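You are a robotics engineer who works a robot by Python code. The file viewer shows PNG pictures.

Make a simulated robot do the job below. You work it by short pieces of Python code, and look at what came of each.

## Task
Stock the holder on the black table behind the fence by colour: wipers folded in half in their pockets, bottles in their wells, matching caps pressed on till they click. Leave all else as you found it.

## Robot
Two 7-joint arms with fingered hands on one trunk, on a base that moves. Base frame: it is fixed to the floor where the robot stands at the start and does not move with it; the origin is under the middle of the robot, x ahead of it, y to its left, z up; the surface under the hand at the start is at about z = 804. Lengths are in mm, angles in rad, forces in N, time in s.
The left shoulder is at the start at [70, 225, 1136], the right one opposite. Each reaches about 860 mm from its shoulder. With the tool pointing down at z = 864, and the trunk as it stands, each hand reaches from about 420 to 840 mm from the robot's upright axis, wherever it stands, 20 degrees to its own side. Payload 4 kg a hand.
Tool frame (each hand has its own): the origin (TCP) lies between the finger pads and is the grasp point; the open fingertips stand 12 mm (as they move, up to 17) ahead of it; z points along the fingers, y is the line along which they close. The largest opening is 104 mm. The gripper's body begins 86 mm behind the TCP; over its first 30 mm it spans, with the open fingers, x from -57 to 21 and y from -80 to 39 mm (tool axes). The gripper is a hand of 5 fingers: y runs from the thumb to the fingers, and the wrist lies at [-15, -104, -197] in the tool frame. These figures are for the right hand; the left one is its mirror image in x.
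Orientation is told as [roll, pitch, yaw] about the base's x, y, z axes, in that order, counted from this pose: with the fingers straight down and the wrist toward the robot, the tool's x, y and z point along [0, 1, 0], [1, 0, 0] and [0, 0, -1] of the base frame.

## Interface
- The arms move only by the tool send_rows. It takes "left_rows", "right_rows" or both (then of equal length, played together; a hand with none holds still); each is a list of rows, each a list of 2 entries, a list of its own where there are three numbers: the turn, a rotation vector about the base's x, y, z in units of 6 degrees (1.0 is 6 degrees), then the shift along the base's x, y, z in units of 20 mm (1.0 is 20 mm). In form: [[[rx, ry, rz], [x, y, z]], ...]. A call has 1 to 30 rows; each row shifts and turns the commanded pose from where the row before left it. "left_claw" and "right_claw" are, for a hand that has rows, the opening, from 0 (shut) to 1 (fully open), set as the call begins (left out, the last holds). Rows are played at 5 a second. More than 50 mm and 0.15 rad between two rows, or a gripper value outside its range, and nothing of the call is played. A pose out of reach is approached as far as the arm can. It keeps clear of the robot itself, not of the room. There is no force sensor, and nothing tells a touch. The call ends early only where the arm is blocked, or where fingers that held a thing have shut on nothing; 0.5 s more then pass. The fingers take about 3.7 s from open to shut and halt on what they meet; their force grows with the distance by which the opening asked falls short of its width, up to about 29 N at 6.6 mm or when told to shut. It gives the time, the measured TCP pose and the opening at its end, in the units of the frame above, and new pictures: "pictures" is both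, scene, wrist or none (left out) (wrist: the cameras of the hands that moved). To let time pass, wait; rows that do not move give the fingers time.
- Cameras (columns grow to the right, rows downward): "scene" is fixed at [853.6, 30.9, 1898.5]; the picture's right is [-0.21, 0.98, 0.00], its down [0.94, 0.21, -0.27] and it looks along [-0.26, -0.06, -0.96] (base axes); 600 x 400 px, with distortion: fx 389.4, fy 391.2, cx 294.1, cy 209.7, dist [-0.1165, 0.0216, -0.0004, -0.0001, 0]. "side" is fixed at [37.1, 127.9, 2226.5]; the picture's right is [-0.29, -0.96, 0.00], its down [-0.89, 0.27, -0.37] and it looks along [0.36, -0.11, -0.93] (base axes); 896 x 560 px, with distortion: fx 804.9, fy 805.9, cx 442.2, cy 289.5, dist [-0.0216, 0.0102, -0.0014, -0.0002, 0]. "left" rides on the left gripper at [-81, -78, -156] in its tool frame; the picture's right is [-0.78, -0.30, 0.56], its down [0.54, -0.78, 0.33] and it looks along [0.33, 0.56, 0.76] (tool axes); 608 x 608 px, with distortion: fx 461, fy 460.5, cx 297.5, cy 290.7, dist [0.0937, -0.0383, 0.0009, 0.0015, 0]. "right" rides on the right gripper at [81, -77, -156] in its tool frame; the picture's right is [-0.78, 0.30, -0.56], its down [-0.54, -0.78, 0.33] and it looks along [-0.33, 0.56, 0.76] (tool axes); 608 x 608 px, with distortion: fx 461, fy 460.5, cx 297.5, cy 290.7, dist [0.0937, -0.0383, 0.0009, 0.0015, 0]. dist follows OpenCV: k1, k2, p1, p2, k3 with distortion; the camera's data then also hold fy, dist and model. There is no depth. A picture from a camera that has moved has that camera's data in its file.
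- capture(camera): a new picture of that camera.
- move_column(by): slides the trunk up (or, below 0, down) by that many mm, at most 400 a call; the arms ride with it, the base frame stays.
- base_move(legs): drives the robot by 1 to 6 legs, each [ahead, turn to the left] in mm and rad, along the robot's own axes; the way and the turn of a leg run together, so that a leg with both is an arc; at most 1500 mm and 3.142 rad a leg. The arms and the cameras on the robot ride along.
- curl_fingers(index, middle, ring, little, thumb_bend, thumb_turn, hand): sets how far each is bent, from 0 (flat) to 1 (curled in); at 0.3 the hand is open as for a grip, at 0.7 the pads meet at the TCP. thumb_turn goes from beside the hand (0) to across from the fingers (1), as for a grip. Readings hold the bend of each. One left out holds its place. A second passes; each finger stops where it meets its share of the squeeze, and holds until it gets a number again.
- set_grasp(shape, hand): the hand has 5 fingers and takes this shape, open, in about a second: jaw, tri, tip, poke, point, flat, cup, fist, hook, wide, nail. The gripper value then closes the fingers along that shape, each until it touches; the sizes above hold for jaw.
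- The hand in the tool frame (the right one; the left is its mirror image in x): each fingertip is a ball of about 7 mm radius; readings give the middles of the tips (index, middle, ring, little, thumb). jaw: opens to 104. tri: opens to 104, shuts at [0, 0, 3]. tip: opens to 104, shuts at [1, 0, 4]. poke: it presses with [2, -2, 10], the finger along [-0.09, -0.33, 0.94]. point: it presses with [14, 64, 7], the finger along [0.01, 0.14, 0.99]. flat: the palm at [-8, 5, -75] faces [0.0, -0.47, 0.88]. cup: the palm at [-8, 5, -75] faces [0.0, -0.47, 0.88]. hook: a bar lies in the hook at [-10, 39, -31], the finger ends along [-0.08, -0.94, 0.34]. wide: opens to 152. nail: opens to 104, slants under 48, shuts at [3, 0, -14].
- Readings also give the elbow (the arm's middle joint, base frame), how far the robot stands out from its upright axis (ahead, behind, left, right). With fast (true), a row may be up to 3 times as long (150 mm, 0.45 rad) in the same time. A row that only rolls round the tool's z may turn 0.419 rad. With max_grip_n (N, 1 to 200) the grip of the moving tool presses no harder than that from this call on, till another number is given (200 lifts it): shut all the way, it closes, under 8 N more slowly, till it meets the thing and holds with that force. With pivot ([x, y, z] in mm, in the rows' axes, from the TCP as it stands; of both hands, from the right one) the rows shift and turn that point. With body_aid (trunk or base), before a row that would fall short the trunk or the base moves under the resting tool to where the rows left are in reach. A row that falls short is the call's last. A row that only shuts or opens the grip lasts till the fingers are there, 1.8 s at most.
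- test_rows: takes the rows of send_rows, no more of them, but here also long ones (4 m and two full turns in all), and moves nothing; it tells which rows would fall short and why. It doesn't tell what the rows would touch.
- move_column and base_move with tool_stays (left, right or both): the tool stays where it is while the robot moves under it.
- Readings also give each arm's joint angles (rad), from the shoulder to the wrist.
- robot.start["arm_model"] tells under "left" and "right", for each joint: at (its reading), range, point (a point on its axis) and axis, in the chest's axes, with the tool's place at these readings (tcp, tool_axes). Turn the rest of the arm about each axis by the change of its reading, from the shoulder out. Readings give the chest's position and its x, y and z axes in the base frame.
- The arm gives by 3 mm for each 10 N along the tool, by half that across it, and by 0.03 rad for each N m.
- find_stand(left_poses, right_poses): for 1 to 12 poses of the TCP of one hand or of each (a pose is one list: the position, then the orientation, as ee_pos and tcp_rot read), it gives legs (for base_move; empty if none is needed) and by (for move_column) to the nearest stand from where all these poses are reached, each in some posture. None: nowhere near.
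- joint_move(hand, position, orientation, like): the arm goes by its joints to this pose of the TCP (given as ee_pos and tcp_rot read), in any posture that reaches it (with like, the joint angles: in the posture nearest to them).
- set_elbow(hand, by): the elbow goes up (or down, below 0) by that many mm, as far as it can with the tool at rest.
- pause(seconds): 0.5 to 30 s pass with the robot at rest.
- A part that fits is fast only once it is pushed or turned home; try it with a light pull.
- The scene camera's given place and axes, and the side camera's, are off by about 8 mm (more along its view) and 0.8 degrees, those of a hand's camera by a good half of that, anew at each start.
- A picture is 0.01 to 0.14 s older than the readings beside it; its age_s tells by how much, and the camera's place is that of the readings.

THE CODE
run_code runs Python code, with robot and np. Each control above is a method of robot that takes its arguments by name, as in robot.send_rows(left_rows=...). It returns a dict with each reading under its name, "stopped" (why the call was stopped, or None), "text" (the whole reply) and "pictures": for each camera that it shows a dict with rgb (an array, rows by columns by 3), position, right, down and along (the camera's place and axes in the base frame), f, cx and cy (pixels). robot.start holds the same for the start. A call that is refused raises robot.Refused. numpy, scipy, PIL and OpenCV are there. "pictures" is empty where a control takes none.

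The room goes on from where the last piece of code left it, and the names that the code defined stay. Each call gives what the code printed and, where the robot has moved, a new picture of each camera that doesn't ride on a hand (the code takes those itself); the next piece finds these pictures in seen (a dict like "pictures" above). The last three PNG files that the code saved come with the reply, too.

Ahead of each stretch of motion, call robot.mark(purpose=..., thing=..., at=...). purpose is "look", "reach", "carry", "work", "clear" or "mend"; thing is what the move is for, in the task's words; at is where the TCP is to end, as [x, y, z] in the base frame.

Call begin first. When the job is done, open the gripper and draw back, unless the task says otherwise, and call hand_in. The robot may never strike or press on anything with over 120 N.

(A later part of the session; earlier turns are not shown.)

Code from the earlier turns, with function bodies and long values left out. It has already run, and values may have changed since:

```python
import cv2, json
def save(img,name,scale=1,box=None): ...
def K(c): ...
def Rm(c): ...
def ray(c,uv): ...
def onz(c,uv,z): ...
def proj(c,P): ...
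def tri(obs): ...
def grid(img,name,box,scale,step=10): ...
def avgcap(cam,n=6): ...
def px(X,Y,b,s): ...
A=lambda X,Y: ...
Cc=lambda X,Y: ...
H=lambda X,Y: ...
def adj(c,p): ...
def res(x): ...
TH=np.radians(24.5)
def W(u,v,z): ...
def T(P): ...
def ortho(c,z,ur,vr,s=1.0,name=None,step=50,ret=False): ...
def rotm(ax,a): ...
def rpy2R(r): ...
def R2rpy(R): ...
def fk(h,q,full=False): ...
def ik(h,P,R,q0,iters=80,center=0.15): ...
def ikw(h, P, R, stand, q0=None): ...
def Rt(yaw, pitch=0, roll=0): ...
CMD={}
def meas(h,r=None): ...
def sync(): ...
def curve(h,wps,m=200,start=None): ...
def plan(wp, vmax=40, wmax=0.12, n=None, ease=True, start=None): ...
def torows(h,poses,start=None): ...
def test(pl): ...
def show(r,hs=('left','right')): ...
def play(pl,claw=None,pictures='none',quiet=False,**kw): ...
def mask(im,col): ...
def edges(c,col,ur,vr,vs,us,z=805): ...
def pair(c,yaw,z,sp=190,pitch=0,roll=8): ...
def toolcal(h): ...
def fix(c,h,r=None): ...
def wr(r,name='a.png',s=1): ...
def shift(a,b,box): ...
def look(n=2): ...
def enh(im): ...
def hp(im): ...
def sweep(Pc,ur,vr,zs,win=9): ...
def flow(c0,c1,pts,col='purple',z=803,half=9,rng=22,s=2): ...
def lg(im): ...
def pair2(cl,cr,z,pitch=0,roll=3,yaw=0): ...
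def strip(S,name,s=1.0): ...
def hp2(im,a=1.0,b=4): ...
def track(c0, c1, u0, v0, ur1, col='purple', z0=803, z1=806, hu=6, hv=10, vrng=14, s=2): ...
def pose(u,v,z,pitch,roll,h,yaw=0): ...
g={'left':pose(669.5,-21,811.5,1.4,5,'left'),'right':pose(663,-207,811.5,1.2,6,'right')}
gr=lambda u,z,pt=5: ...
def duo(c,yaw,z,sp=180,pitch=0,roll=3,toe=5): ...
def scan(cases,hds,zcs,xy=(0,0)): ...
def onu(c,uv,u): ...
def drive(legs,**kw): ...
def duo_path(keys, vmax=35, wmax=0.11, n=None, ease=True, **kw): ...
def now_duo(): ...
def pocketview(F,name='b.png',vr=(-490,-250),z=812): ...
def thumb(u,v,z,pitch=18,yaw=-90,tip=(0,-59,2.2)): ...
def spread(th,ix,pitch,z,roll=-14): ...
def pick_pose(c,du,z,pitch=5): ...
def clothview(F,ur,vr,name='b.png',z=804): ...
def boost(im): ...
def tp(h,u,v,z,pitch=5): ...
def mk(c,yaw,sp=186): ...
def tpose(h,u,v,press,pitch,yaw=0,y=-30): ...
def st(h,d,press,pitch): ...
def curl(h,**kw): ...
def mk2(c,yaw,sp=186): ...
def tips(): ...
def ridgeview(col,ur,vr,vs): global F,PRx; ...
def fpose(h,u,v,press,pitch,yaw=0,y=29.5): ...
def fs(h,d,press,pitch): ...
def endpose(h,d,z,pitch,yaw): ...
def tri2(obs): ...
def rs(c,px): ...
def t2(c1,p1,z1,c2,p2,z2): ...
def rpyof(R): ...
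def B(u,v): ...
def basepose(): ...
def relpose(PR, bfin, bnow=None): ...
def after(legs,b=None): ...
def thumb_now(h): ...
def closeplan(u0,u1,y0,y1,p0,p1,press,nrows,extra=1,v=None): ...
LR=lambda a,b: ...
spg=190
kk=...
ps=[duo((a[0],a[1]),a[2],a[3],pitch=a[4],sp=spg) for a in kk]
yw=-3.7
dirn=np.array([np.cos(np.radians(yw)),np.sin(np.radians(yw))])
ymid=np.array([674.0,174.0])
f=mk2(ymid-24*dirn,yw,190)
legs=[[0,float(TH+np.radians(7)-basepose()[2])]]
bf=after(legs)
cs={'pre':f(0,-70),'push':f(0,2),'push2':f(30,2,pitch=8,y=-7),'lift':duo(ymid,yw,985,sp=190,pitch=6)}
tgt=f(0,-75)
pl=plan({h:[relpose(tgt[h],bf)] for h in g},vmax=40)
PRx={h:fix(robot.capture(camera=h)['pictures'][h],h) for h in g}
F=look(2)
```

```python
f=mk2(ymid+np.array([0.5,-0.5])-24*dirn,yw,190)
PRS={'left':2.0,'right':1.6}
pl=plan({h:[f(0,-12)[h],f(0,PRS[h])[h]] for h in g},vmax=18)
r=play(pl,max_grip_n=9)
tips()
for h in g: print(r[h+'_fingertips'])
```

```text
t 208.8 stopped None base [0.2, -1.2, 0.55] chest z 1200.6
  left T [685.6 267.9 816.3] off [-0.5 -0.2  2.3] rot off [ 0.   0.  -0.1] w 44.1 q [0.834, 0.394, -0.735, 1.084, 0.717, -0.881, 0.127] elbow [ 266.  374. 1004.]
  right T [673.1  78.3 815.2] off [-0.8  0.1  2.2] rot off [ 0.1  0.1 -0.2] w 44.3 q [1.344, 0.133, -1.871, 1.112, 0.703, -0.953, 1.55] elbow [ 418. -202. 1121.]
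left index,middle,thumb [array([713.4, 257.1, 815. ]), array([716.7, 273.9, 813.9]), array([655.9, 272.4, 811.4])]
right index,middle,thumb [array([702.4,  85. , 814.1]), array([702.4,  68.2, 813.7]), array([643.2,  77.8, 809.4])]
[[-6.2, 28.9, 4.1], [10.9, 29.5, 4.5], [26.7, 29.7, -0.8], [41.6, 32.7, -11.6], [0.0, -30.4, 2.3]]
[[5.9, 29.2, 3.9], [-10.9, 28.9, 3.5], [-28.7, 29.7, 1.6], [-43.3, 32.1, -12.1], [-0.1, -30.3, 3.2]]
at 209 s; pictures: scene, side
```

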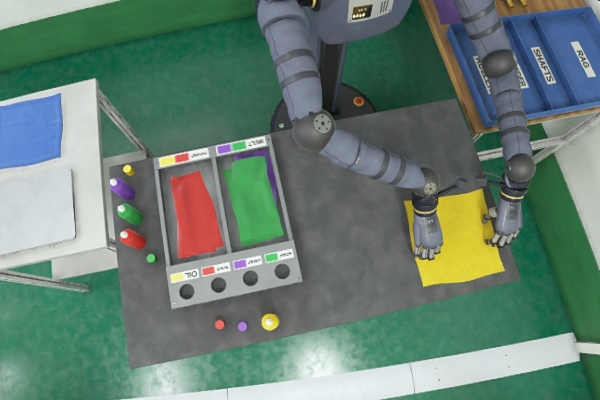

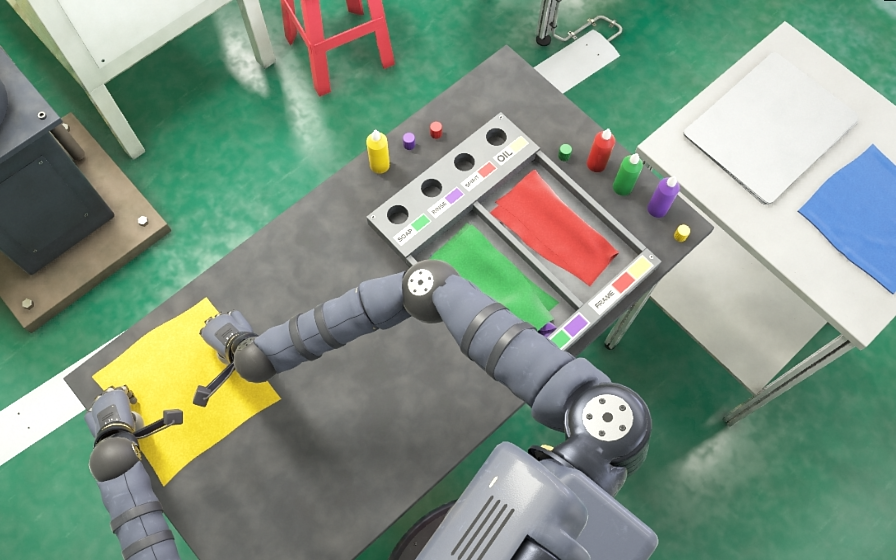

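```python
pl={h:[f(s,PRS[h])[h] for s in (2,6,10,14,18,18)] for h in g}
r=play(pl)
tips()
ridgeview('yellow',(530,830),(30,320),[70,85,130,176,220,268,285])
```

```text
t 210.4 stopped None base [0.1, -1.2, 0.55] chest z 1200.5
  left T [702.5 266.5 816.2] off [-1.7 -0.5  2.2] rot off [0.1 0.2 0. ] w 44.2 q [0.887, 0.344, -0.738, 0.963, 0.738, -0.855, 0.075] elbow [ 283.  360. 1013.]
  right T [689.4  77.5 815. ] off [-2.4  0.5  2. ] rot off [ 0.1  0.4 -0.2] w 44.4 q [1.335, 0.106, -1.855, 1.016, 0.74, -0.909, 1.48] elbow [ 417. -192. 1118.]
left index,middle,thumb [array([730.3, 255.8, 814.8]), array([733.5, 272.6, 813.7]), array([672.2, 270.7, 810.3])]
right index,middle,thumb [array([718.7,  84.1, 813.8]), array([718.7,  67.3, 813.4]), array([658.8,  76.3, 808.9])]
scene
  v 70 u 542.5 794.0 mid 668.25
  v 85 u 546.5 795.0 mid 670.75
  v 130 u 707.5 802.0 mid 754.75
  v 176 u 564.5 808.0 mid 686.25
  v 220 u 561.5 805.5 mid 683.5
  v 268 u 565.5 805.0 mid 685.25
  v 285 u 565.0 805.5 mid 685.25
side
  v 70 u 543.0 793.0 mid 668.0
  v 85 u 546.0 792.5 mid 669.25
  v 130 u 554.5 800.0 mid 677.25
  v 176 u 557.5 805.5 mid 681.5
  v 220 u 562.5 804.0 mid 683.25
  v 268 u 567.0 804.5 mid 685.75
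  v 285 u 566.5 805.0 mid 685.75
at 210 s; pictures: scene, side, a.png, b.png, c.png
```

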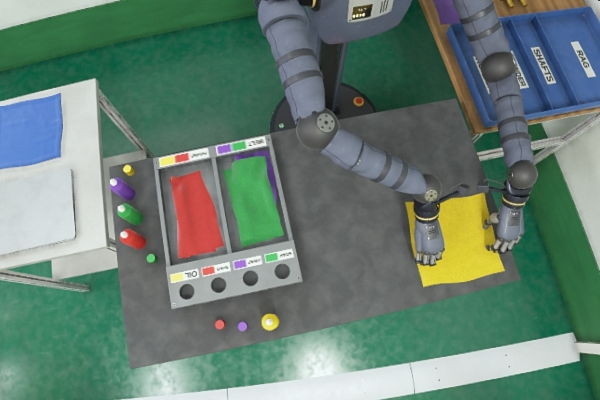

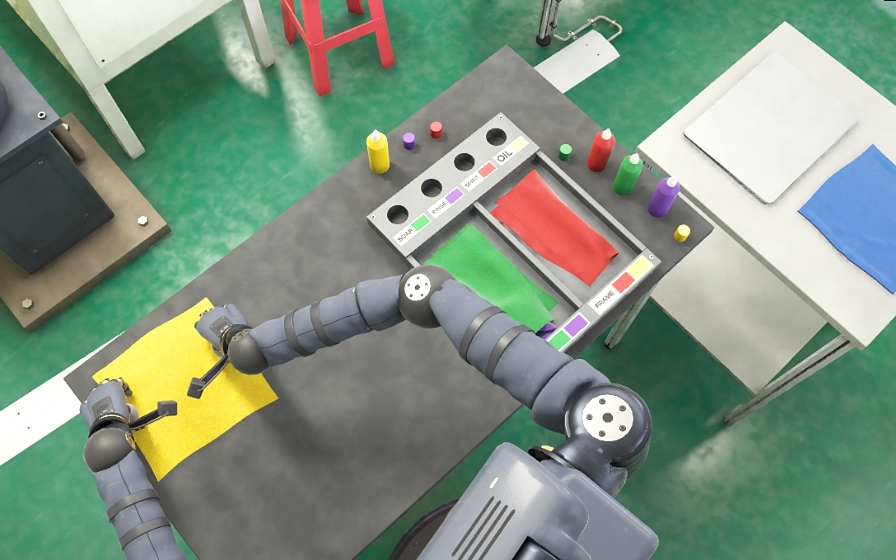

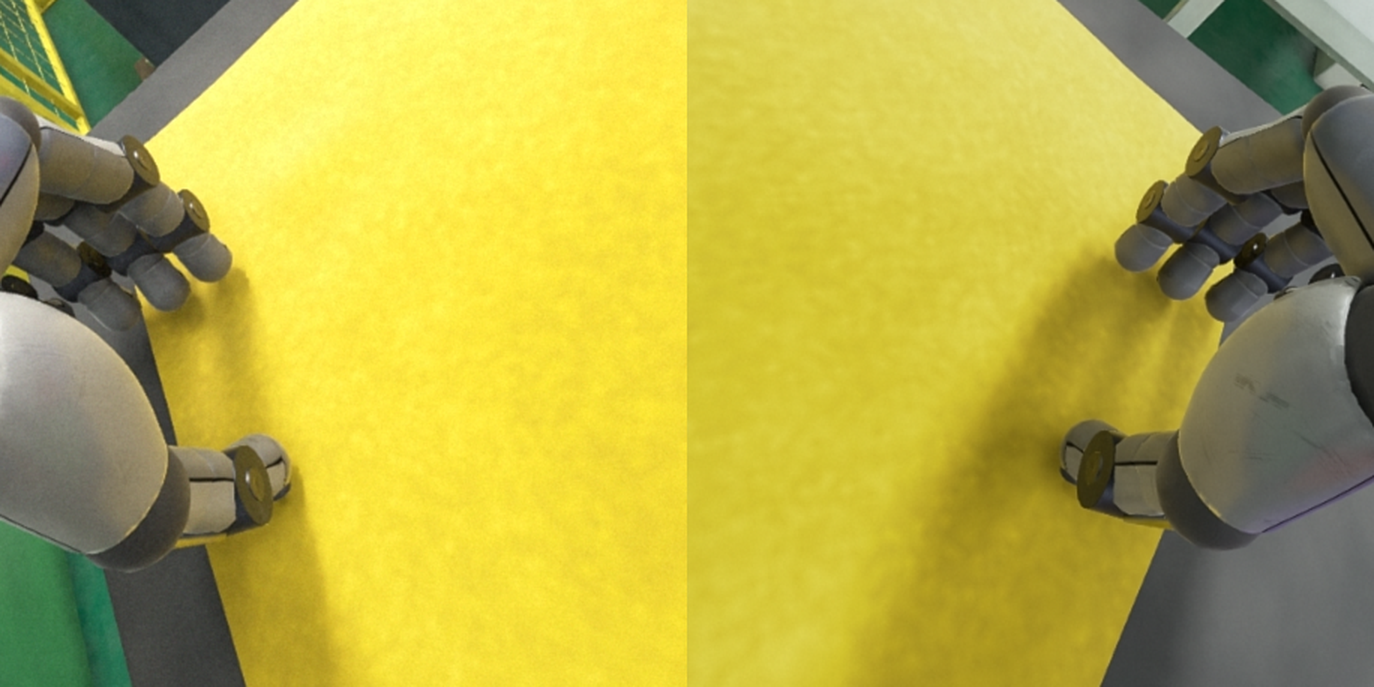

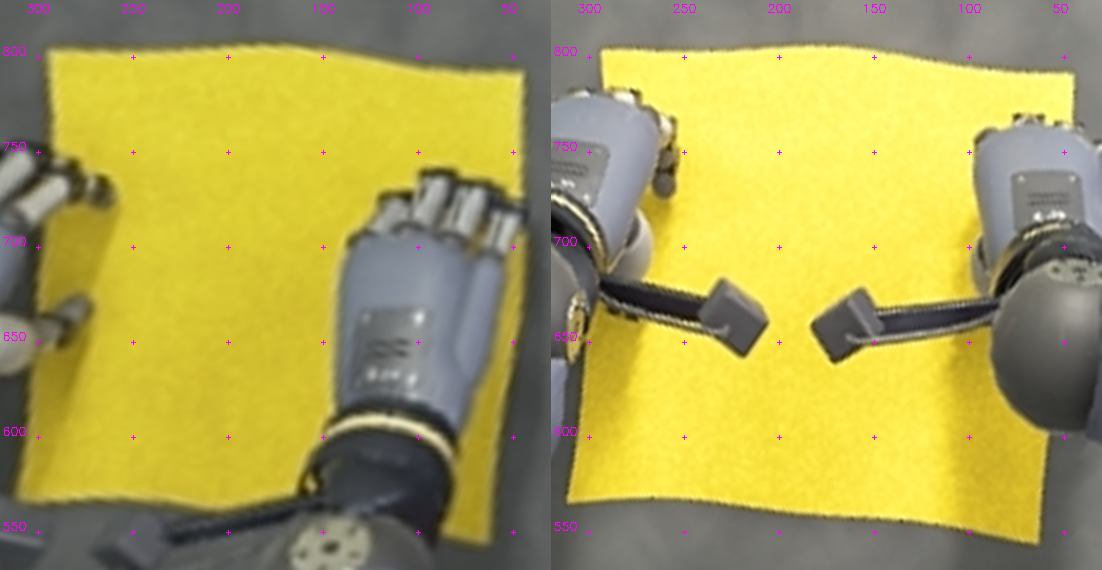

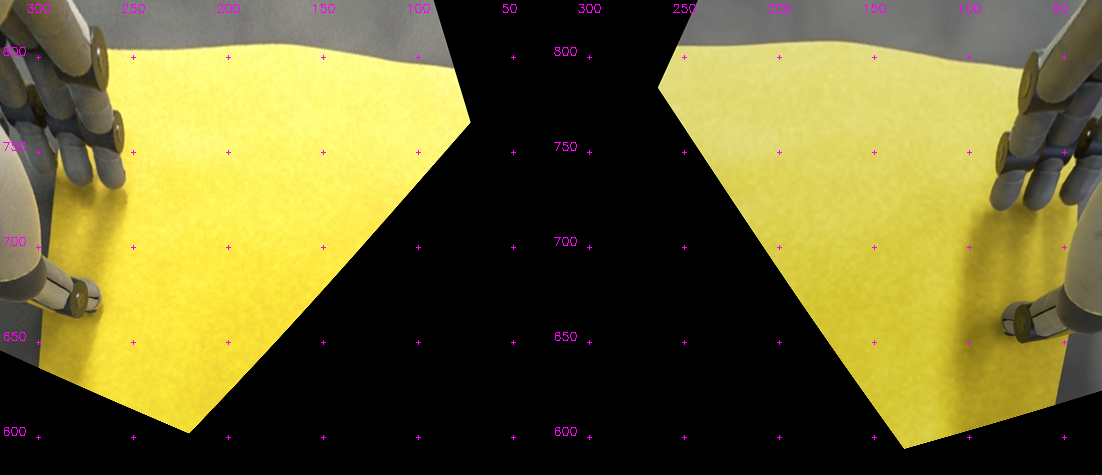

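```python
def enh(c,ur,vr,s=2.0,z=804):
    im,uu,vv=ortho(c,z,ur,vr,s,ret=True); m=mask(im,'yellow'); out=[]
    x=im.astype(np.float32).sum(2); x=cv2.GaussianBlur(x*m,(0,0),3)/(cv2.GaussianBlur(m.astype(np.float32),(0,0),3)+1e-3)
    lo,hi=np.percentile(x[m],[25,99.5]); y=np.clip((x-lo)/(hi-lo),0,1)*255*m
    y=np.repeat(y[...,None],3,2).astype(np.uint8).copy()
    for u in range(550,830,25):
        Y=int((ur[1]-u)*s); cv2.putText(y,str(u),(2,Y),0,0.4,(255,0,255),1); cv2.line(y,(30,Y),(40,Y),(255,0,255))
    return y
PA={h:fix(avgcap(h,4),h) for h in g}; F=look(4)
save(np.vstack([np.hstack([enh(PA[h],(540,820),(30,320)) for h in g]),np.hstack([enh(F[c],(540,820),(30,320)) for c in F])]),'a.png')
```

```text
at 210 s; pictures: a.png
```

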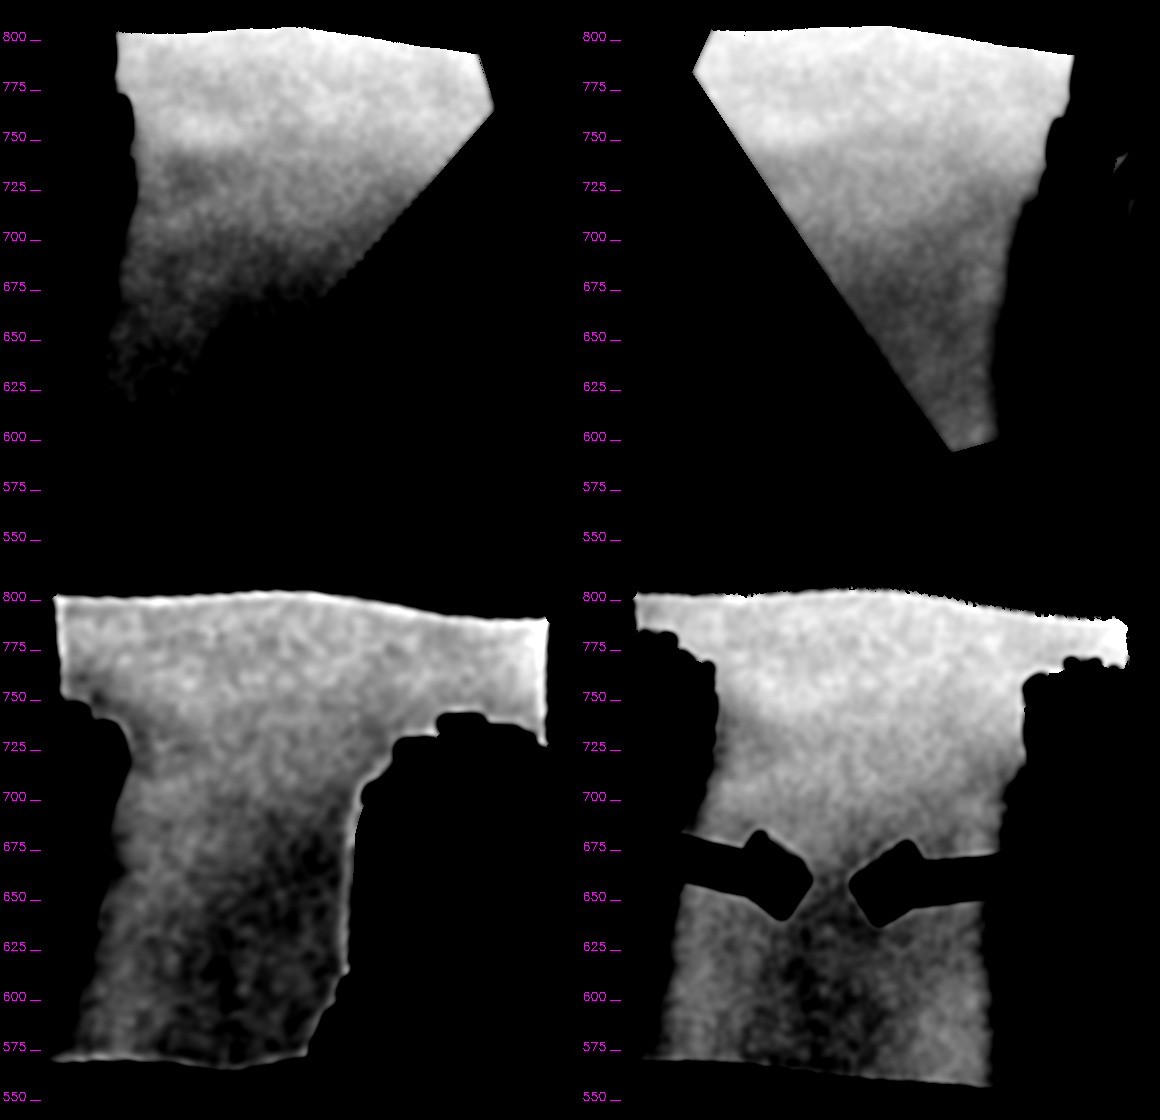

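```python
robot.mark(purpose='reach',thing='yellow wiper',at=[float(x) for x in f(30,2)['left'][0]])
seqR=[(16,-2.5),(9,-3),(5,-1.5),(5,2.6),(6,2.6),(10,2.6),(15,2.6),(20,2.6),(24,2.6),(24,2.6)]
seqL=[(18,2.2),(18,2.4),(18,2.6),(18,2.8),(19,2.8),(22,2.8),(25,2.8),(28,2.8),(31,2.8),(31,2.8)]
pl={'left':[f(s,p)['left'] for s,p in seqL],'right':[f(s,p)['right'] for s,p in seqR]}
r=play(pl)
tips()
ridgeview('yellow',(530,830),(30,320),[70,85,130,176,220,268,285])
```

```text
t 212.8 stopped None base [0.2, -1.2, 0.55] chest z 1200.5
  left T [715.2 265.6 816. ] off [-1.8 -0.5  2.8] rot off [ 0.1  0.2 -0.1] w 43.8 q [0.925, 0.304, -0.737, 0.869, 0.757, -0.831, 0.03] elbow [ 294.  348. 1021.]
  right T [696.   76.6 814.8] off [-1.8 -0.1  2.8] rot off [ 0.1  0.3 -0.2] w 44.1 q [1.325, 0.099, -1.838, 0.981, 0.742, -0.897, 1.45] elbow [ 416. -190. 1115.]
left index,middle,thumb [array([743. , 254.9, 814.6]), array([746.3, 271.6, 813.5]), array([686.2, 269.9, 810.3])]
right index,middle,thumb [array([725.3,  83.2, 813.7]), array([725.4,  66.4, 813.2]), array([666.5,  76.5, 809. ])]
scene
  v 70 u 559.5 794.0 mid 676.75
  v 85 u 566.0 795.0 mid 680.5
  v 130 u 714.0 802.0 mid 758.0
  v 176 u 572.0 808.0 mid 690.0
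  v 220 u 575.0 806.0 mid 690.5
  v 268 u 579.5 805.5 mid 692.5
  v 285 u 578.5 805.5 mid 692.0
side
  v 70 u 559.5 793.0 mid 676.25
  v 85 u 562.5 793.0 mid 677.75
  v 130 u 569.0 800.5 mid 684.75
  v 176 u 571.0 806.5 mid 688.75
  v 220 u 576.0 804.0 mid 690.0
  v 268 u 580.5 804.5 mid 692.5
  v 285 u 579.5 805.0 mid 692.25
at 213 s; pictures: scene, side, a.png, b.png, c.png
```

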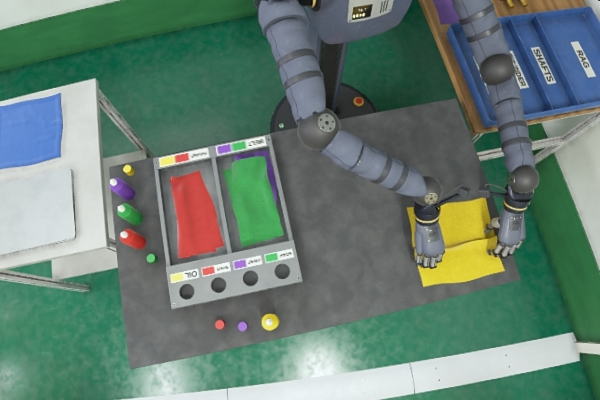

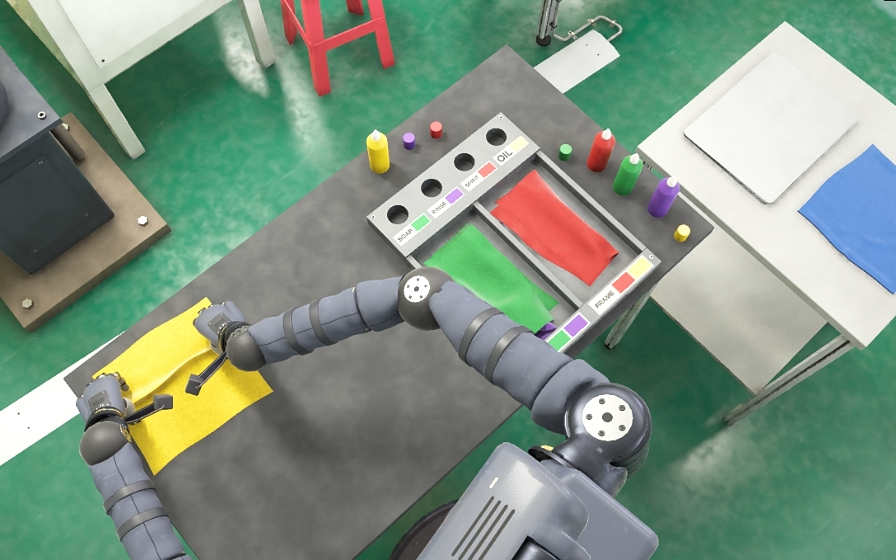

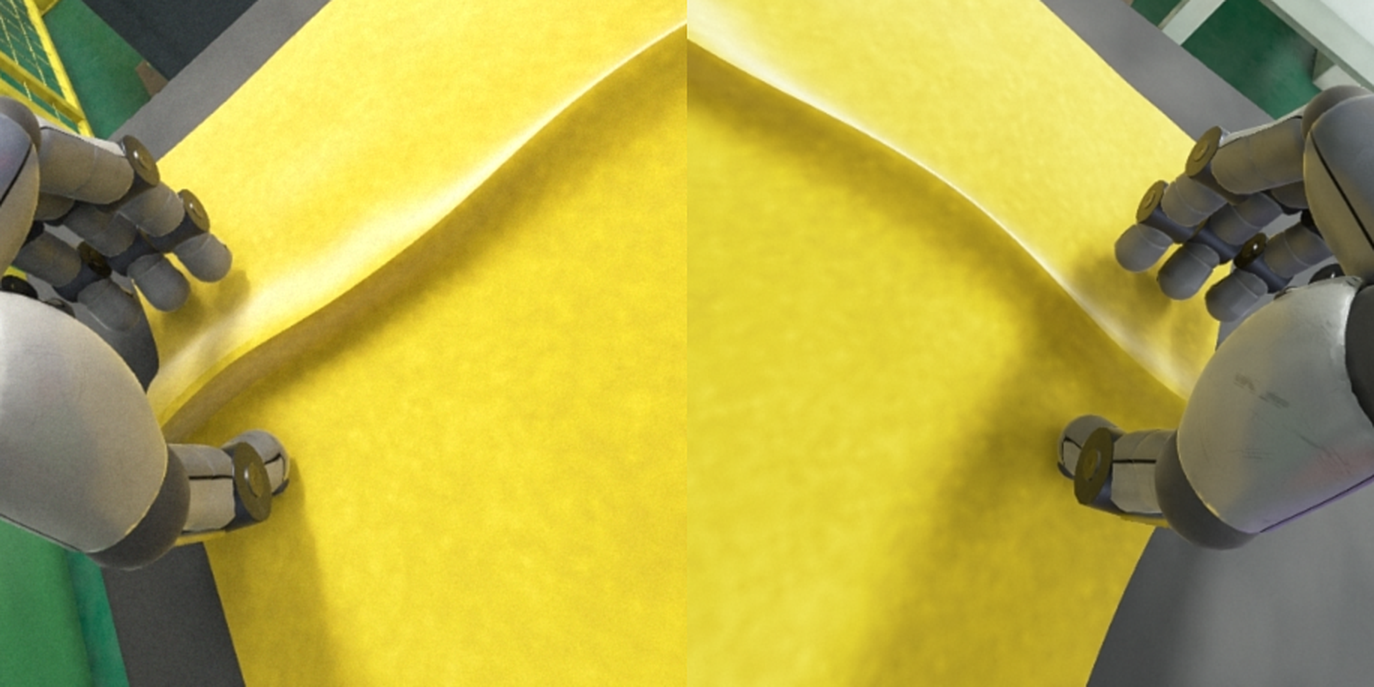

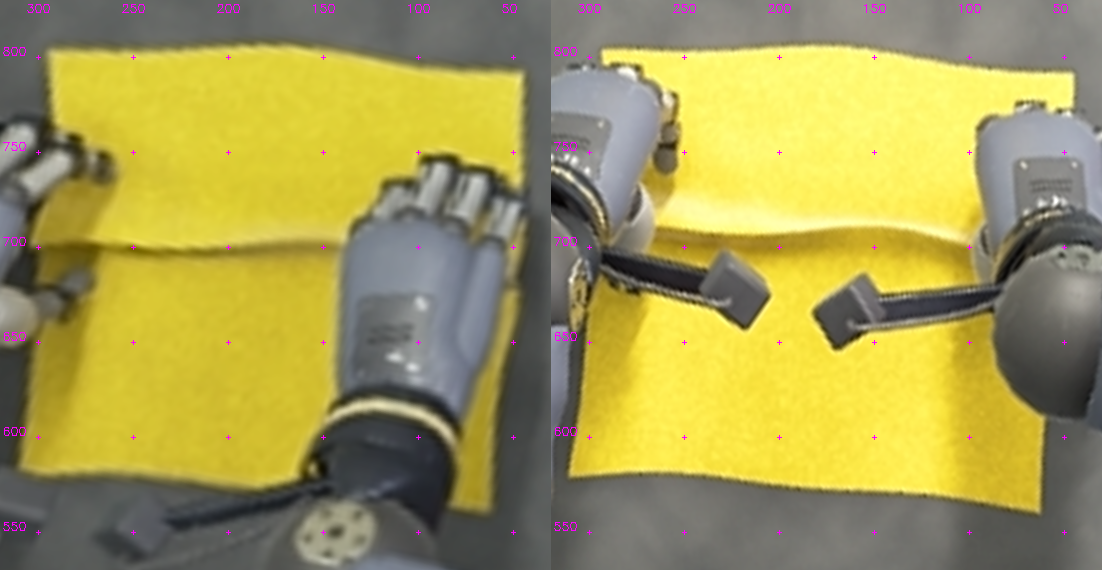

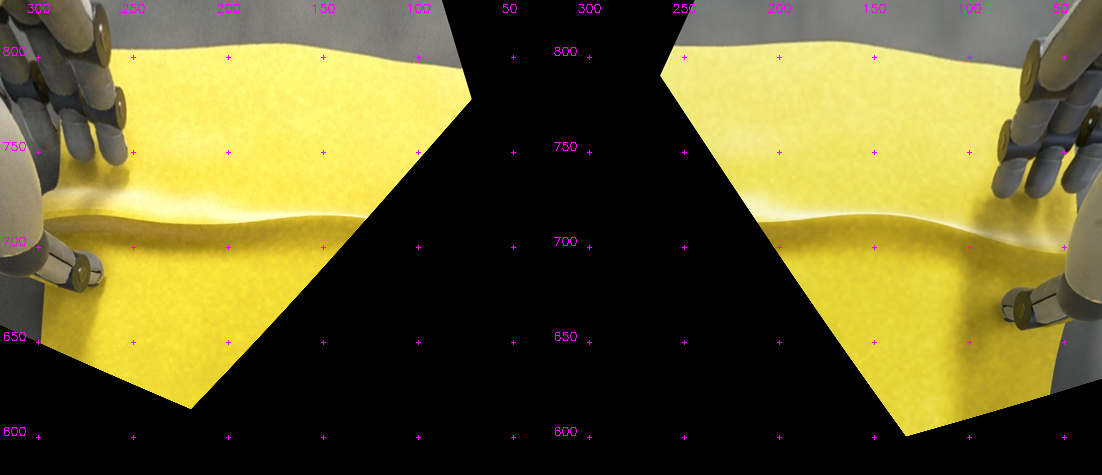

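```python
tn={h:T(CMD[h][0]+CMD[h][1]@np.array([0,-30,3.])) for h in g}; print(tn)
pl=closeplan(LR(tn['left'][0]-1.5,tn['right'][0]-1.5),LR(698,684.5),LR(-30,-30),LR(-7,-7),LR(5,5),LR(7,7),-0.8,8,3,v=LR(tn['left'][1]-2.5,tn['right'][1]+0.5))
for h in g: print([T(p[0]).round(1).tolist() for p in pl[h][:9:2]])
r=play(pl,{'left':0,'right':0},max_grip_n=9)
tips()
ridgeview('yellow',(530,830),(30,320),[70,85,130,176,220,268,285])
```

```text
{'left': array([687.78470945, 270.45947989, 807.6       ]), 'right': array([668.20069988,  76.08879396, 806.4       ])}
[[714.2, 264.0, 816.7], [711.5, 264.9, 816.3], [708.8, 265.7, 815.9], [706.1, 266.6, 815.4], [704.5, 267.1, 815.0]]
[[695.7, 77.1, 815.3], [694.4, 76.9, 814.9], [693.1, 76.8, 814.5], [691.8, 76.7, 814.0], [691.1, 76.6, 813.6]]
t 215.5 stopped None base [0.1, -1.2, 0.55] chest z 1201.6
  left T [704.  266.7 815.1] off [-0.6 -0.4  0.1] rot off [-0.1  0.1  0. ] w 1.9 q [0.862, 0.353, -0.728, 0.991, 0.724, -0.819, 0.082] elbow [ 276.  363. 1008.]
  right T [691.1  76.8 815.2] off [-0.   0.2  1.6] rot off [-0.2 -0.1 -0.1] w 0.0 q [1.333, 0.11, -1.873, 1.042, 0.674, -0.92, 1.539] elbow [ 416. -193. 1119.]
left index,middle,thumb [array([701.6, 261.1, 812.7]), array([703.3, 278.4, 812.6]), array([691.9, 268. , 812.5])]
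right index,middle,thumb [array([696.4,  84.2, 811.1]), array([693.8,  65.1, 809.9]), array([684.3,  77.2, 809.5])]
scene
  v 70 u 562.5 771.5 mid 667.0
  v 85 u 719.5 775.0 mid 747.25
  v 130 u 705.0 788.0 mid 746.5
  v 176 u 571.0 796.5 mid 683.75
  v 220 u 576.0 797.0 mid 686.5
  v 268 u 579.5 799.0 mid 689.25
  v 285 u 579.5 798.5 mid 689.0
side
  v 70 u 563.0 771.0 mid 667.0
  v 85 u 565.0 773.5 mid 669.25
  v 130 u 571.0 786.0 mid 678.5
  v 176 u 572.5 794.5 mid 683.5
  v 220 u 577.0 795.0 mid 686.0
  v 268 u 581.5 796.5 mid 689.0
  v 285 u 580.0 799.0 mid 689.5
at 215 s; pictures: scene, side, a.png, b.png, c.png
```

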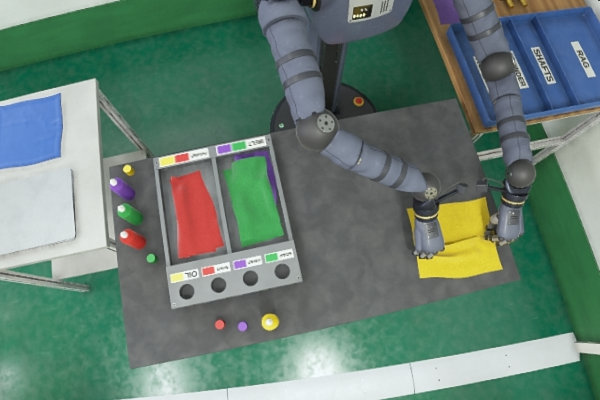

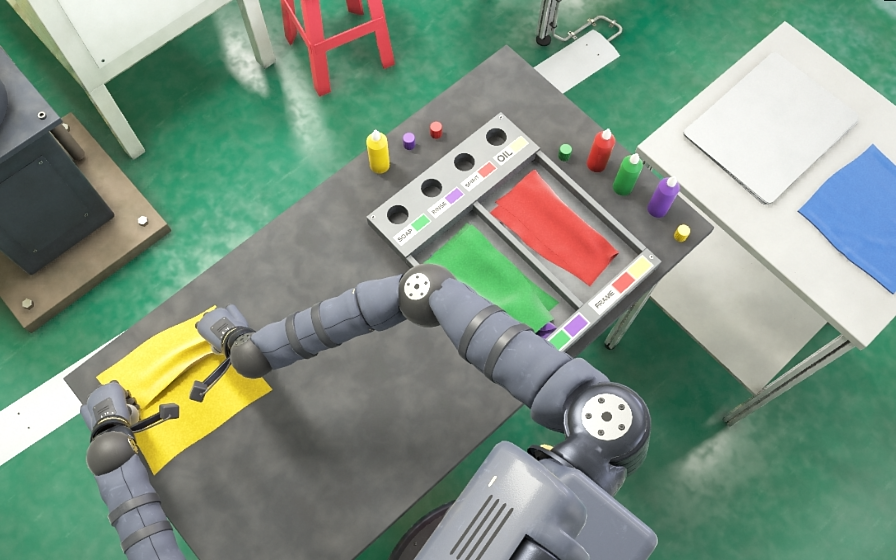

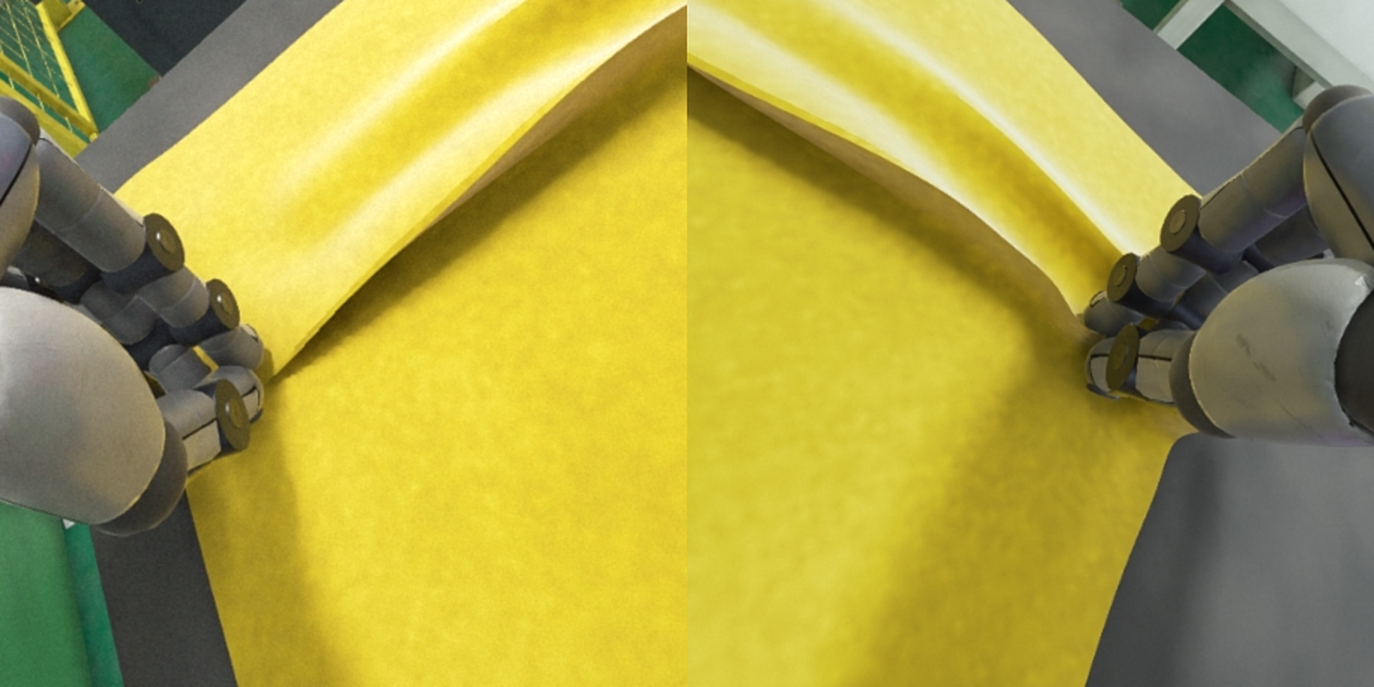

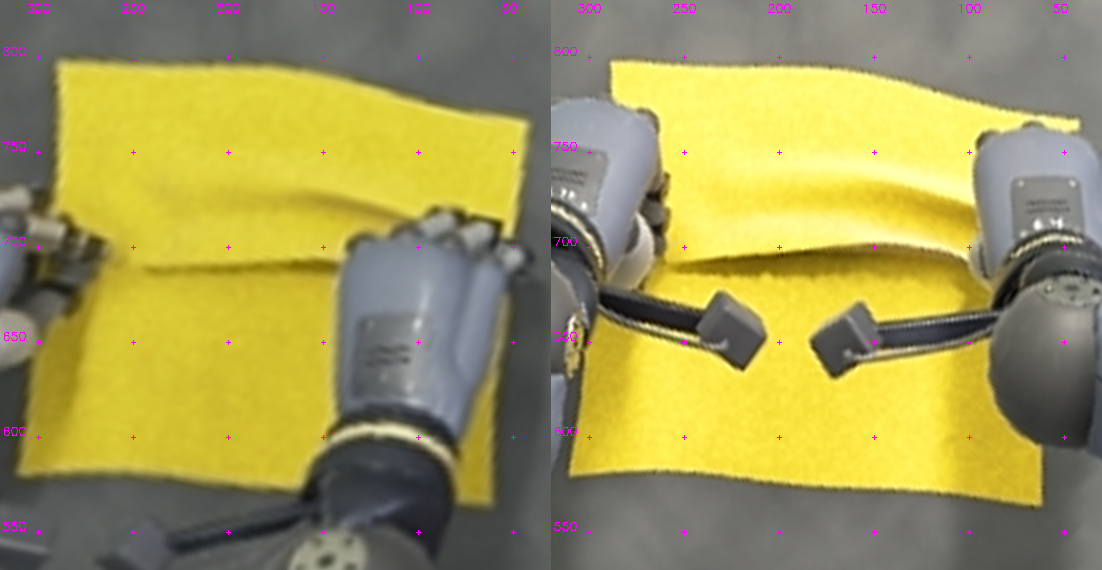

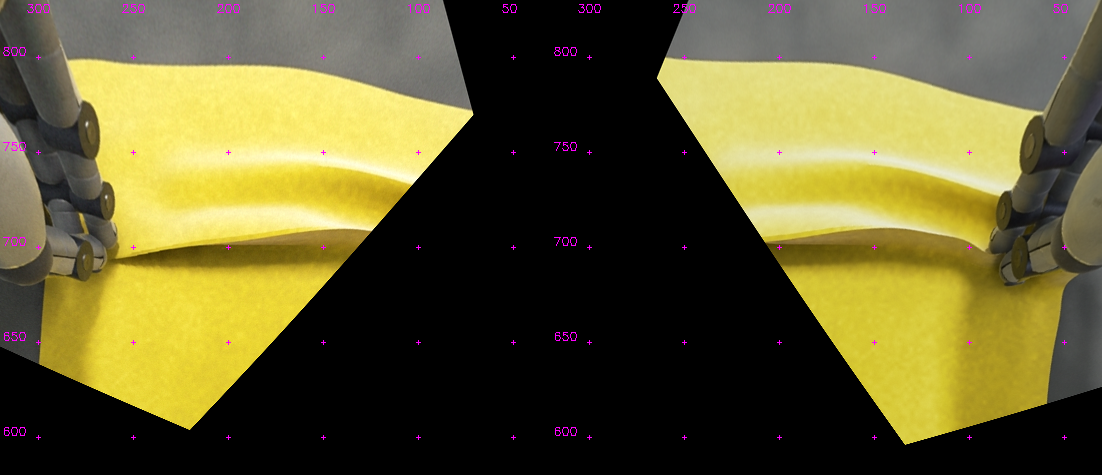

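```python
robot.mark(purpose='mend',thing='yellow wiper',at=[float(x) for x in W(700,267,815)])
VV=LR(270.5,77.5); U0=LR(697,684); U1=LR(666,649.5); y1=-26
def vv_(h,u): return VV[h]+(u-U1[h])*np.tan(np.radians(yw))
pl={h:[] for h in g}
for h in g:
    for i in range(7):
        a=(i+1)/7; u=U0[h]+(U1[h]-U0[h])*a
        pl[h].append(tpose(h,u,vv_(h,u),-4.5 if i<6 else -2.5,7-1*a,yw,-7+(y1+7)*a))
    for s,p in ((0,1.0),(0,2.8),(1,2.8),(5,2.8),(10,2.8),(15,2.8),(20,2.8),(24,2.8),(27,2.8),(27,2.8)):
        u=U1[h]+s; pl[h].append(tpose(h,u,vv_(h,u),p-(0.2 if h=='right' else 0),6,yw,y1))
r=play(pl,{'left':0.36,'right':0.36},max_grip_n=9)
tips()
ridgeview('yellow',(530,830),(30,320),[70,85,130,176,220,268,285])
```

```text
t 219.4 stopped None base [0.2, -1.2, 0.55] chest z 1201.6
  left T [717.  264.4 816.1] off [-1.3 -0.6  2.8] rot off [ 0.   0.2 -0.1] w 36.5 q [0.916, 0.302, -0.728, 0.873, 0.749, -0.812, 0.026] elbow [ 293.  348. 1019.]
  right T [699.5  76.4 815.1] off [-2.6  0.2  3. ] rot off [-0.1  0.  -0.1] w 37.1 q [1.321, 0.094, -1.84, 0.97, 0.716, -0.892, 1.463] elbow [ 415. -188. 1115.]
left index,middle,thumb [array([741. , 254.2, 815.1]), array([743.7, 271. , 815.4]), array([692.4, 268.3, 810.6])]
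right index,middle,thumb [array([726.4,  83.2, 814.5]), array([725.8,  65.7, 813. ]), array([675.3,  75.8, 809.5])]
scene
  v 70 u 588.0 771.5 mid 679.75
  v 85 u 746.0 775.0 mid 760.5
  v 130 u 716.5 787.5 mid 752.0
  v 176 u 593.5 795.5 mid 694.5
  v 220 u 597.0 796.5 mid 696.75
  v 268 u 600.0 799.0 mid 699.5
  v 285 u 599.5 799.5 mid 699.5
side
  v 70 u 589.0 618.0 mid 603.5
  v 85 u 590.5 689.5 mid 640.0
  v 130 u 594.0 785.5 mid 689.75
  v 176 u 594.0 794.5 mid 694.25
  v 220 u 598.0 795.0 mid 696.5
  v 268 u 601.5 798.5 mid 700.0
  v 285 u 601.0 682.0 mid 641.5
at 219 s; pictures: scene, side, a.png, b.png, c.png
```

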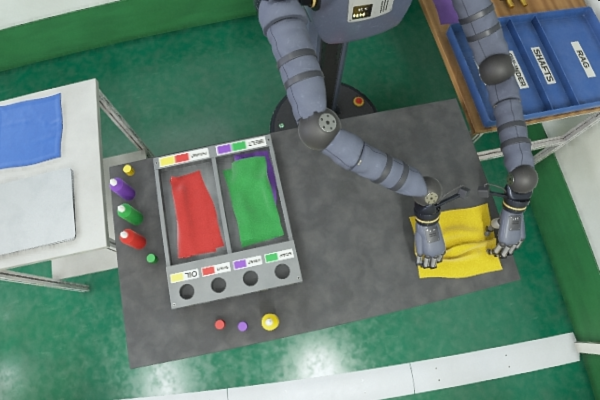

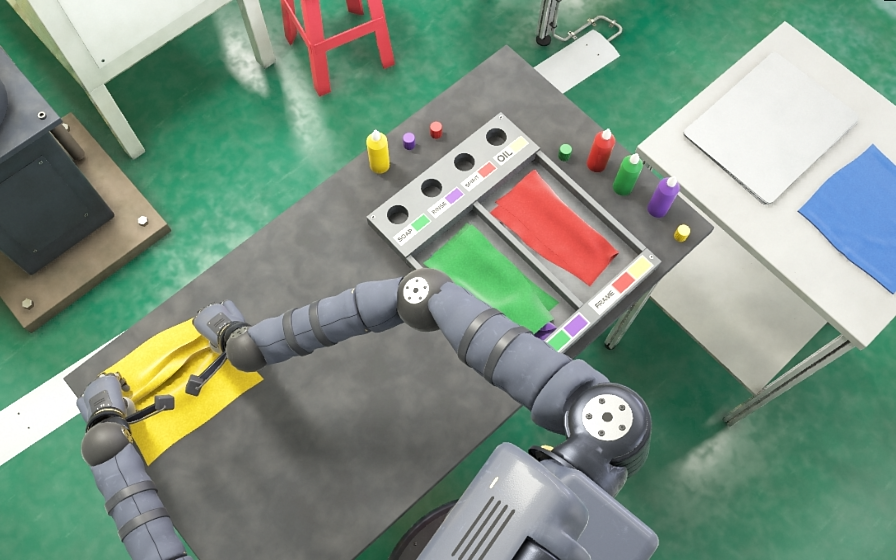

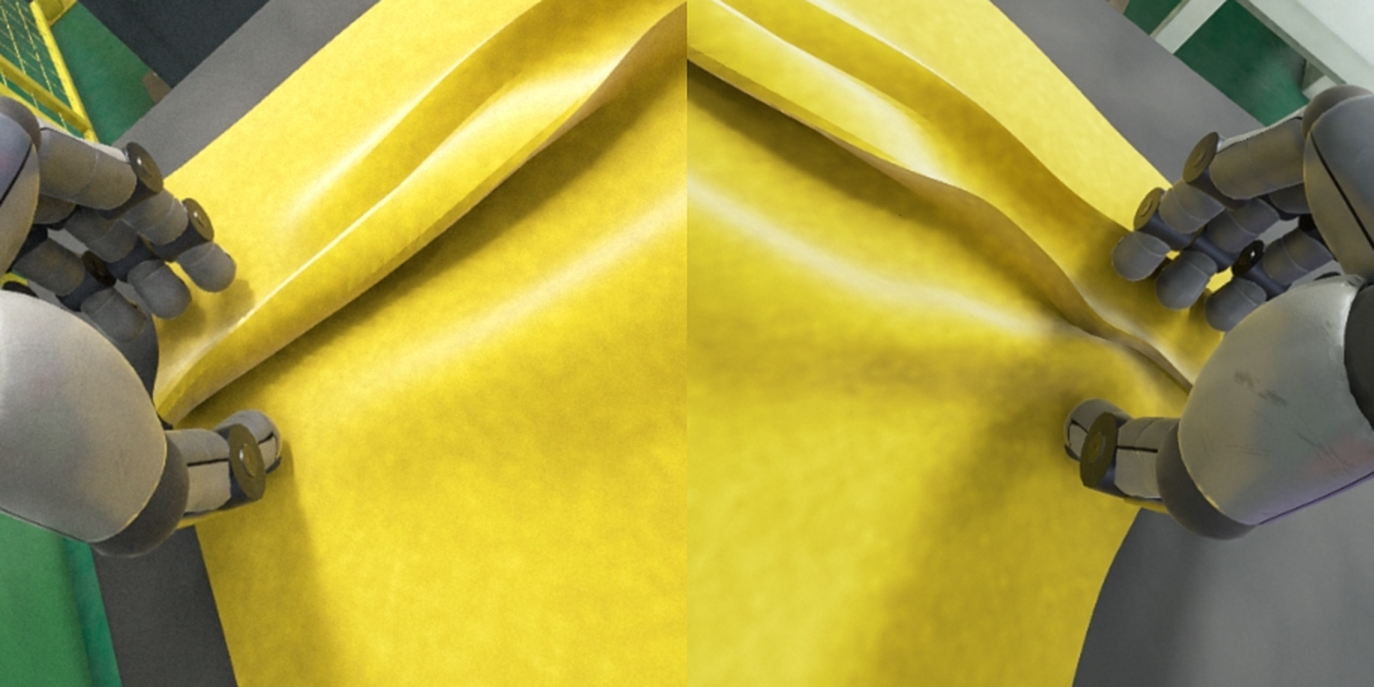

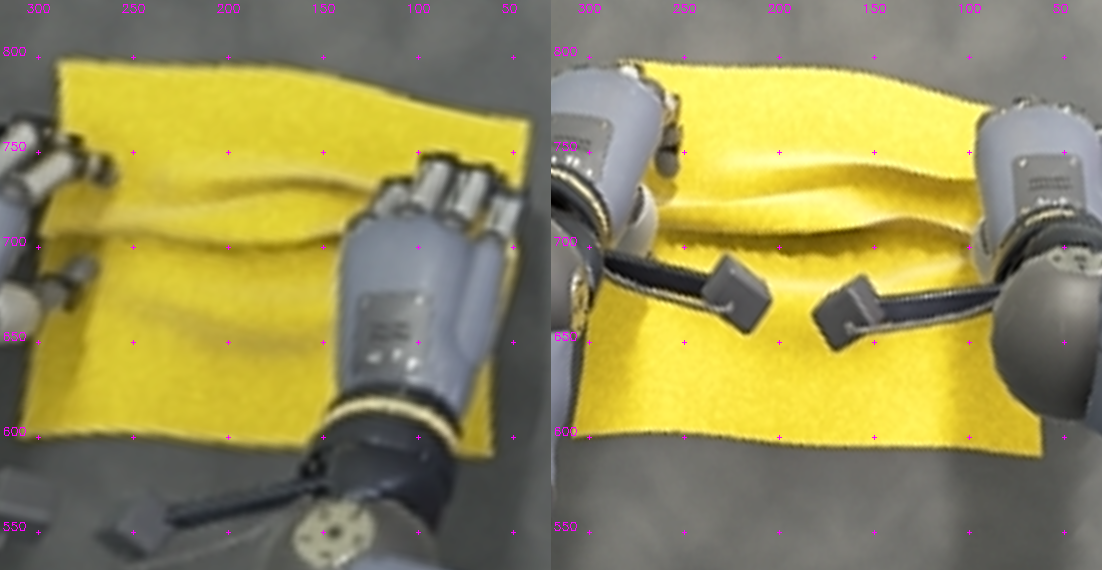

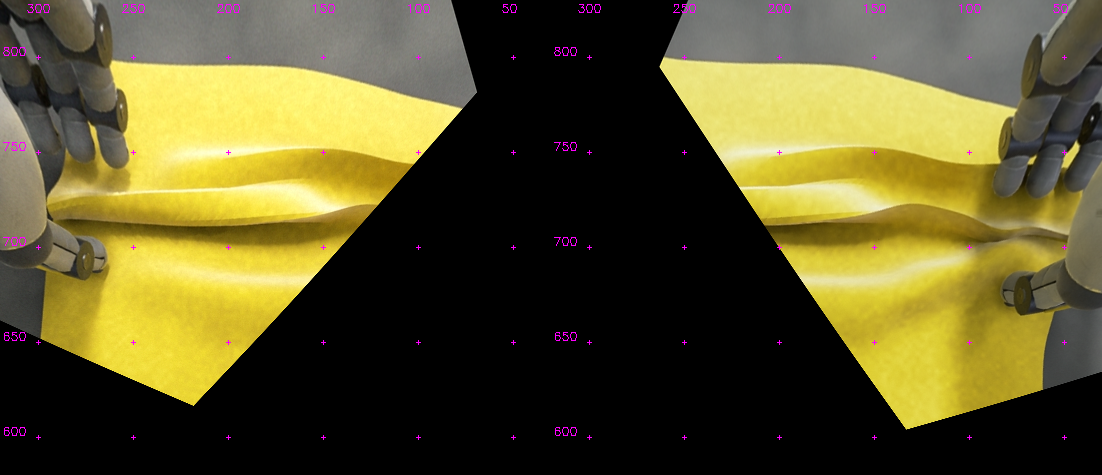

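```python
robot.mark(purpose='mend',thing='yellow wiper',at=[float(x) for x in W(578,277,815)])
y2=-21
def tp(h,u,v,press,pitch=6,y=y2,yaw=None): return tpose(h,u,v,press,pitch,yw if yaw is None else yaw,y)
wp={'left':[tp('left',688,270,-22),tp('left',630,274,-20),tp('left',621,275,-4),tp('left',621,275,2.8)],
    'right':[tp('right',672,77,-22),tp('right',619,82,-20),tp('right',610,83,-4),tp('right',610,83,2.6)]}
pl=plan(wp,vmax=22)
n=9
for i in range(n):
    a=(1-np.cos(np.pi*(i+1)/n))/2
    pl['left'].append(tp('left',621-66*a,275+5*a,2.8)); pl['right'].append(tp('right',610-78*a,83+4*a,2.6))
print(len(pl['left']))
r=play(pl,{'left':0.265,'right':0.265},max_grip_n=9)
tips()
ridgeview('yellow',(490,830),(30,330),[70,85,130,176,220,268,285])
```

```text
16
t 222.4 stopped stopped in row 11 (right hand): the held thing left the tool; the commanded pose is now the measured one base [0.2, -1.2, 0.55] chest z 1200.6
  left T [618.1 273.7 816.6] off [42.7 -3.3  3.8] rot off [ 0.1 -0.2  0. ] w 28.2 q [0.649, 0.565, -0.707, 1.456, 0.649, -0.934, 0.29] elbow [205. 419. 982.]
  right T [603.7  84.5 815.7] off [51.1 -2.9  4.1] rot off [ 0.2 -0.2 -0.3] w 29.1 q [1.34, 0.195, -1.89, 1.424, 0.559, -1.148, 1.763] elbow [ 418. -221. 1120.]
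clock: 222.4
left_ee_pos: [448.9, 505.4, 816.6]
left_tcp_rot: [-0.042, -0.108, 0.276]
left_width: 28.2
left_shape: jaw
left_bend: [0.6, 0.59, 0.59, 0.6, 0.59, 1.0]
left_fingertips: [[-6.1, 20.6, 4.2], [10.6, 20.8, 3.8], [27.0, 21.4, -0.5], [41.9, 22.6, -11.9], [-0.1, -24.1, 3.2]]
left_joint angles: [0.649, 0.565, -0.707, 1.456, 0.649, -0.934, 0.29]
left_elbow: [13.0, 466.0, 982.0]
right_ee_pos: [514.3, 327.2, 815.7]
right_tcp_rot: [0.045, -0.11, 0.445]
right_width: 29.1
right_shape: jaw
right_bend: [0.59, 0.59, 0.59, 0.59, 0.58, 1.0]
right_fingertips: [[5.6, 20.7, 3.4], [-10.5, 21.1, 4.2], [-27.5, 22.3, 0.3], [-43.0, 24.4, -11.6], [0.4, -24.2, 3.2]]
right_joint angles: [1.34, 0.195, -1.89, 1.424, 0.559, -1.148, 1.763]
right_elbow: [472.0, -28.0, 1120.0]
left joints allow a turn about the tool's z of: [1.571, -2.443]
right joints allow a turn about the tool's z of: [1.396, -1.047]
trunk travel left (down, up): [-696.0, 244.0]
robot x, y, heading: [0.2, -1.2, 0.55]
stands out: [700.0, 270.0, 470.0, 340.0]
chest position: [0.6, -0.2, 1200.6]
chest axes: [[0.8526, 0.5225, 0.0], [-0.5225, 0.8526, 0.0001], [0.0001, -0.0001, 1.0]]
stopped in row 11 (right hand): the held thing left the tool; the commanded pose is now the measured one
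left index,middle,thumb [array([637.8, 264.4, 814.9]), array([640.5, 280.9, 814.6]), array([594.7, 277.1, 810.8])]
right index,middle,thumb [array([624.5,  90.6, 814.8]), array([625.3,  74.5, 813.4]), array([580. ,  84.6, 809.9])]
scene
  v 70 u 636.0 771.5 mid 703.75
  v 85 u 638.0 775.0 mid 706.5
  v 130 u 618.5 787.0 mid 702.75
  v 176 u 573.0 796.0 mid 684.5
  v 220 u 576.5 796.5 mid 686.5
  v 268 u 578.0 799.0 mid 688.5
  v 285 u 595.5 798.0 mid 696.75
side
  v 70 u 674.0 769.0 mid 721.5
  v 85 u 586.5 773.5 mid 680.0
  v 130 u 573.0 785.5 mid 679.25
  v 176 u 574.0 794.0 mid 684.0
  v 220 u 577.5 795.0 mid 686.25
  v 268 u 579.0 799.0 mid 689.0
  v 285 u 688.0 799.0 mid 743.5
at 223 s; pictures: scene, side, a.png, b.png, c.png
```

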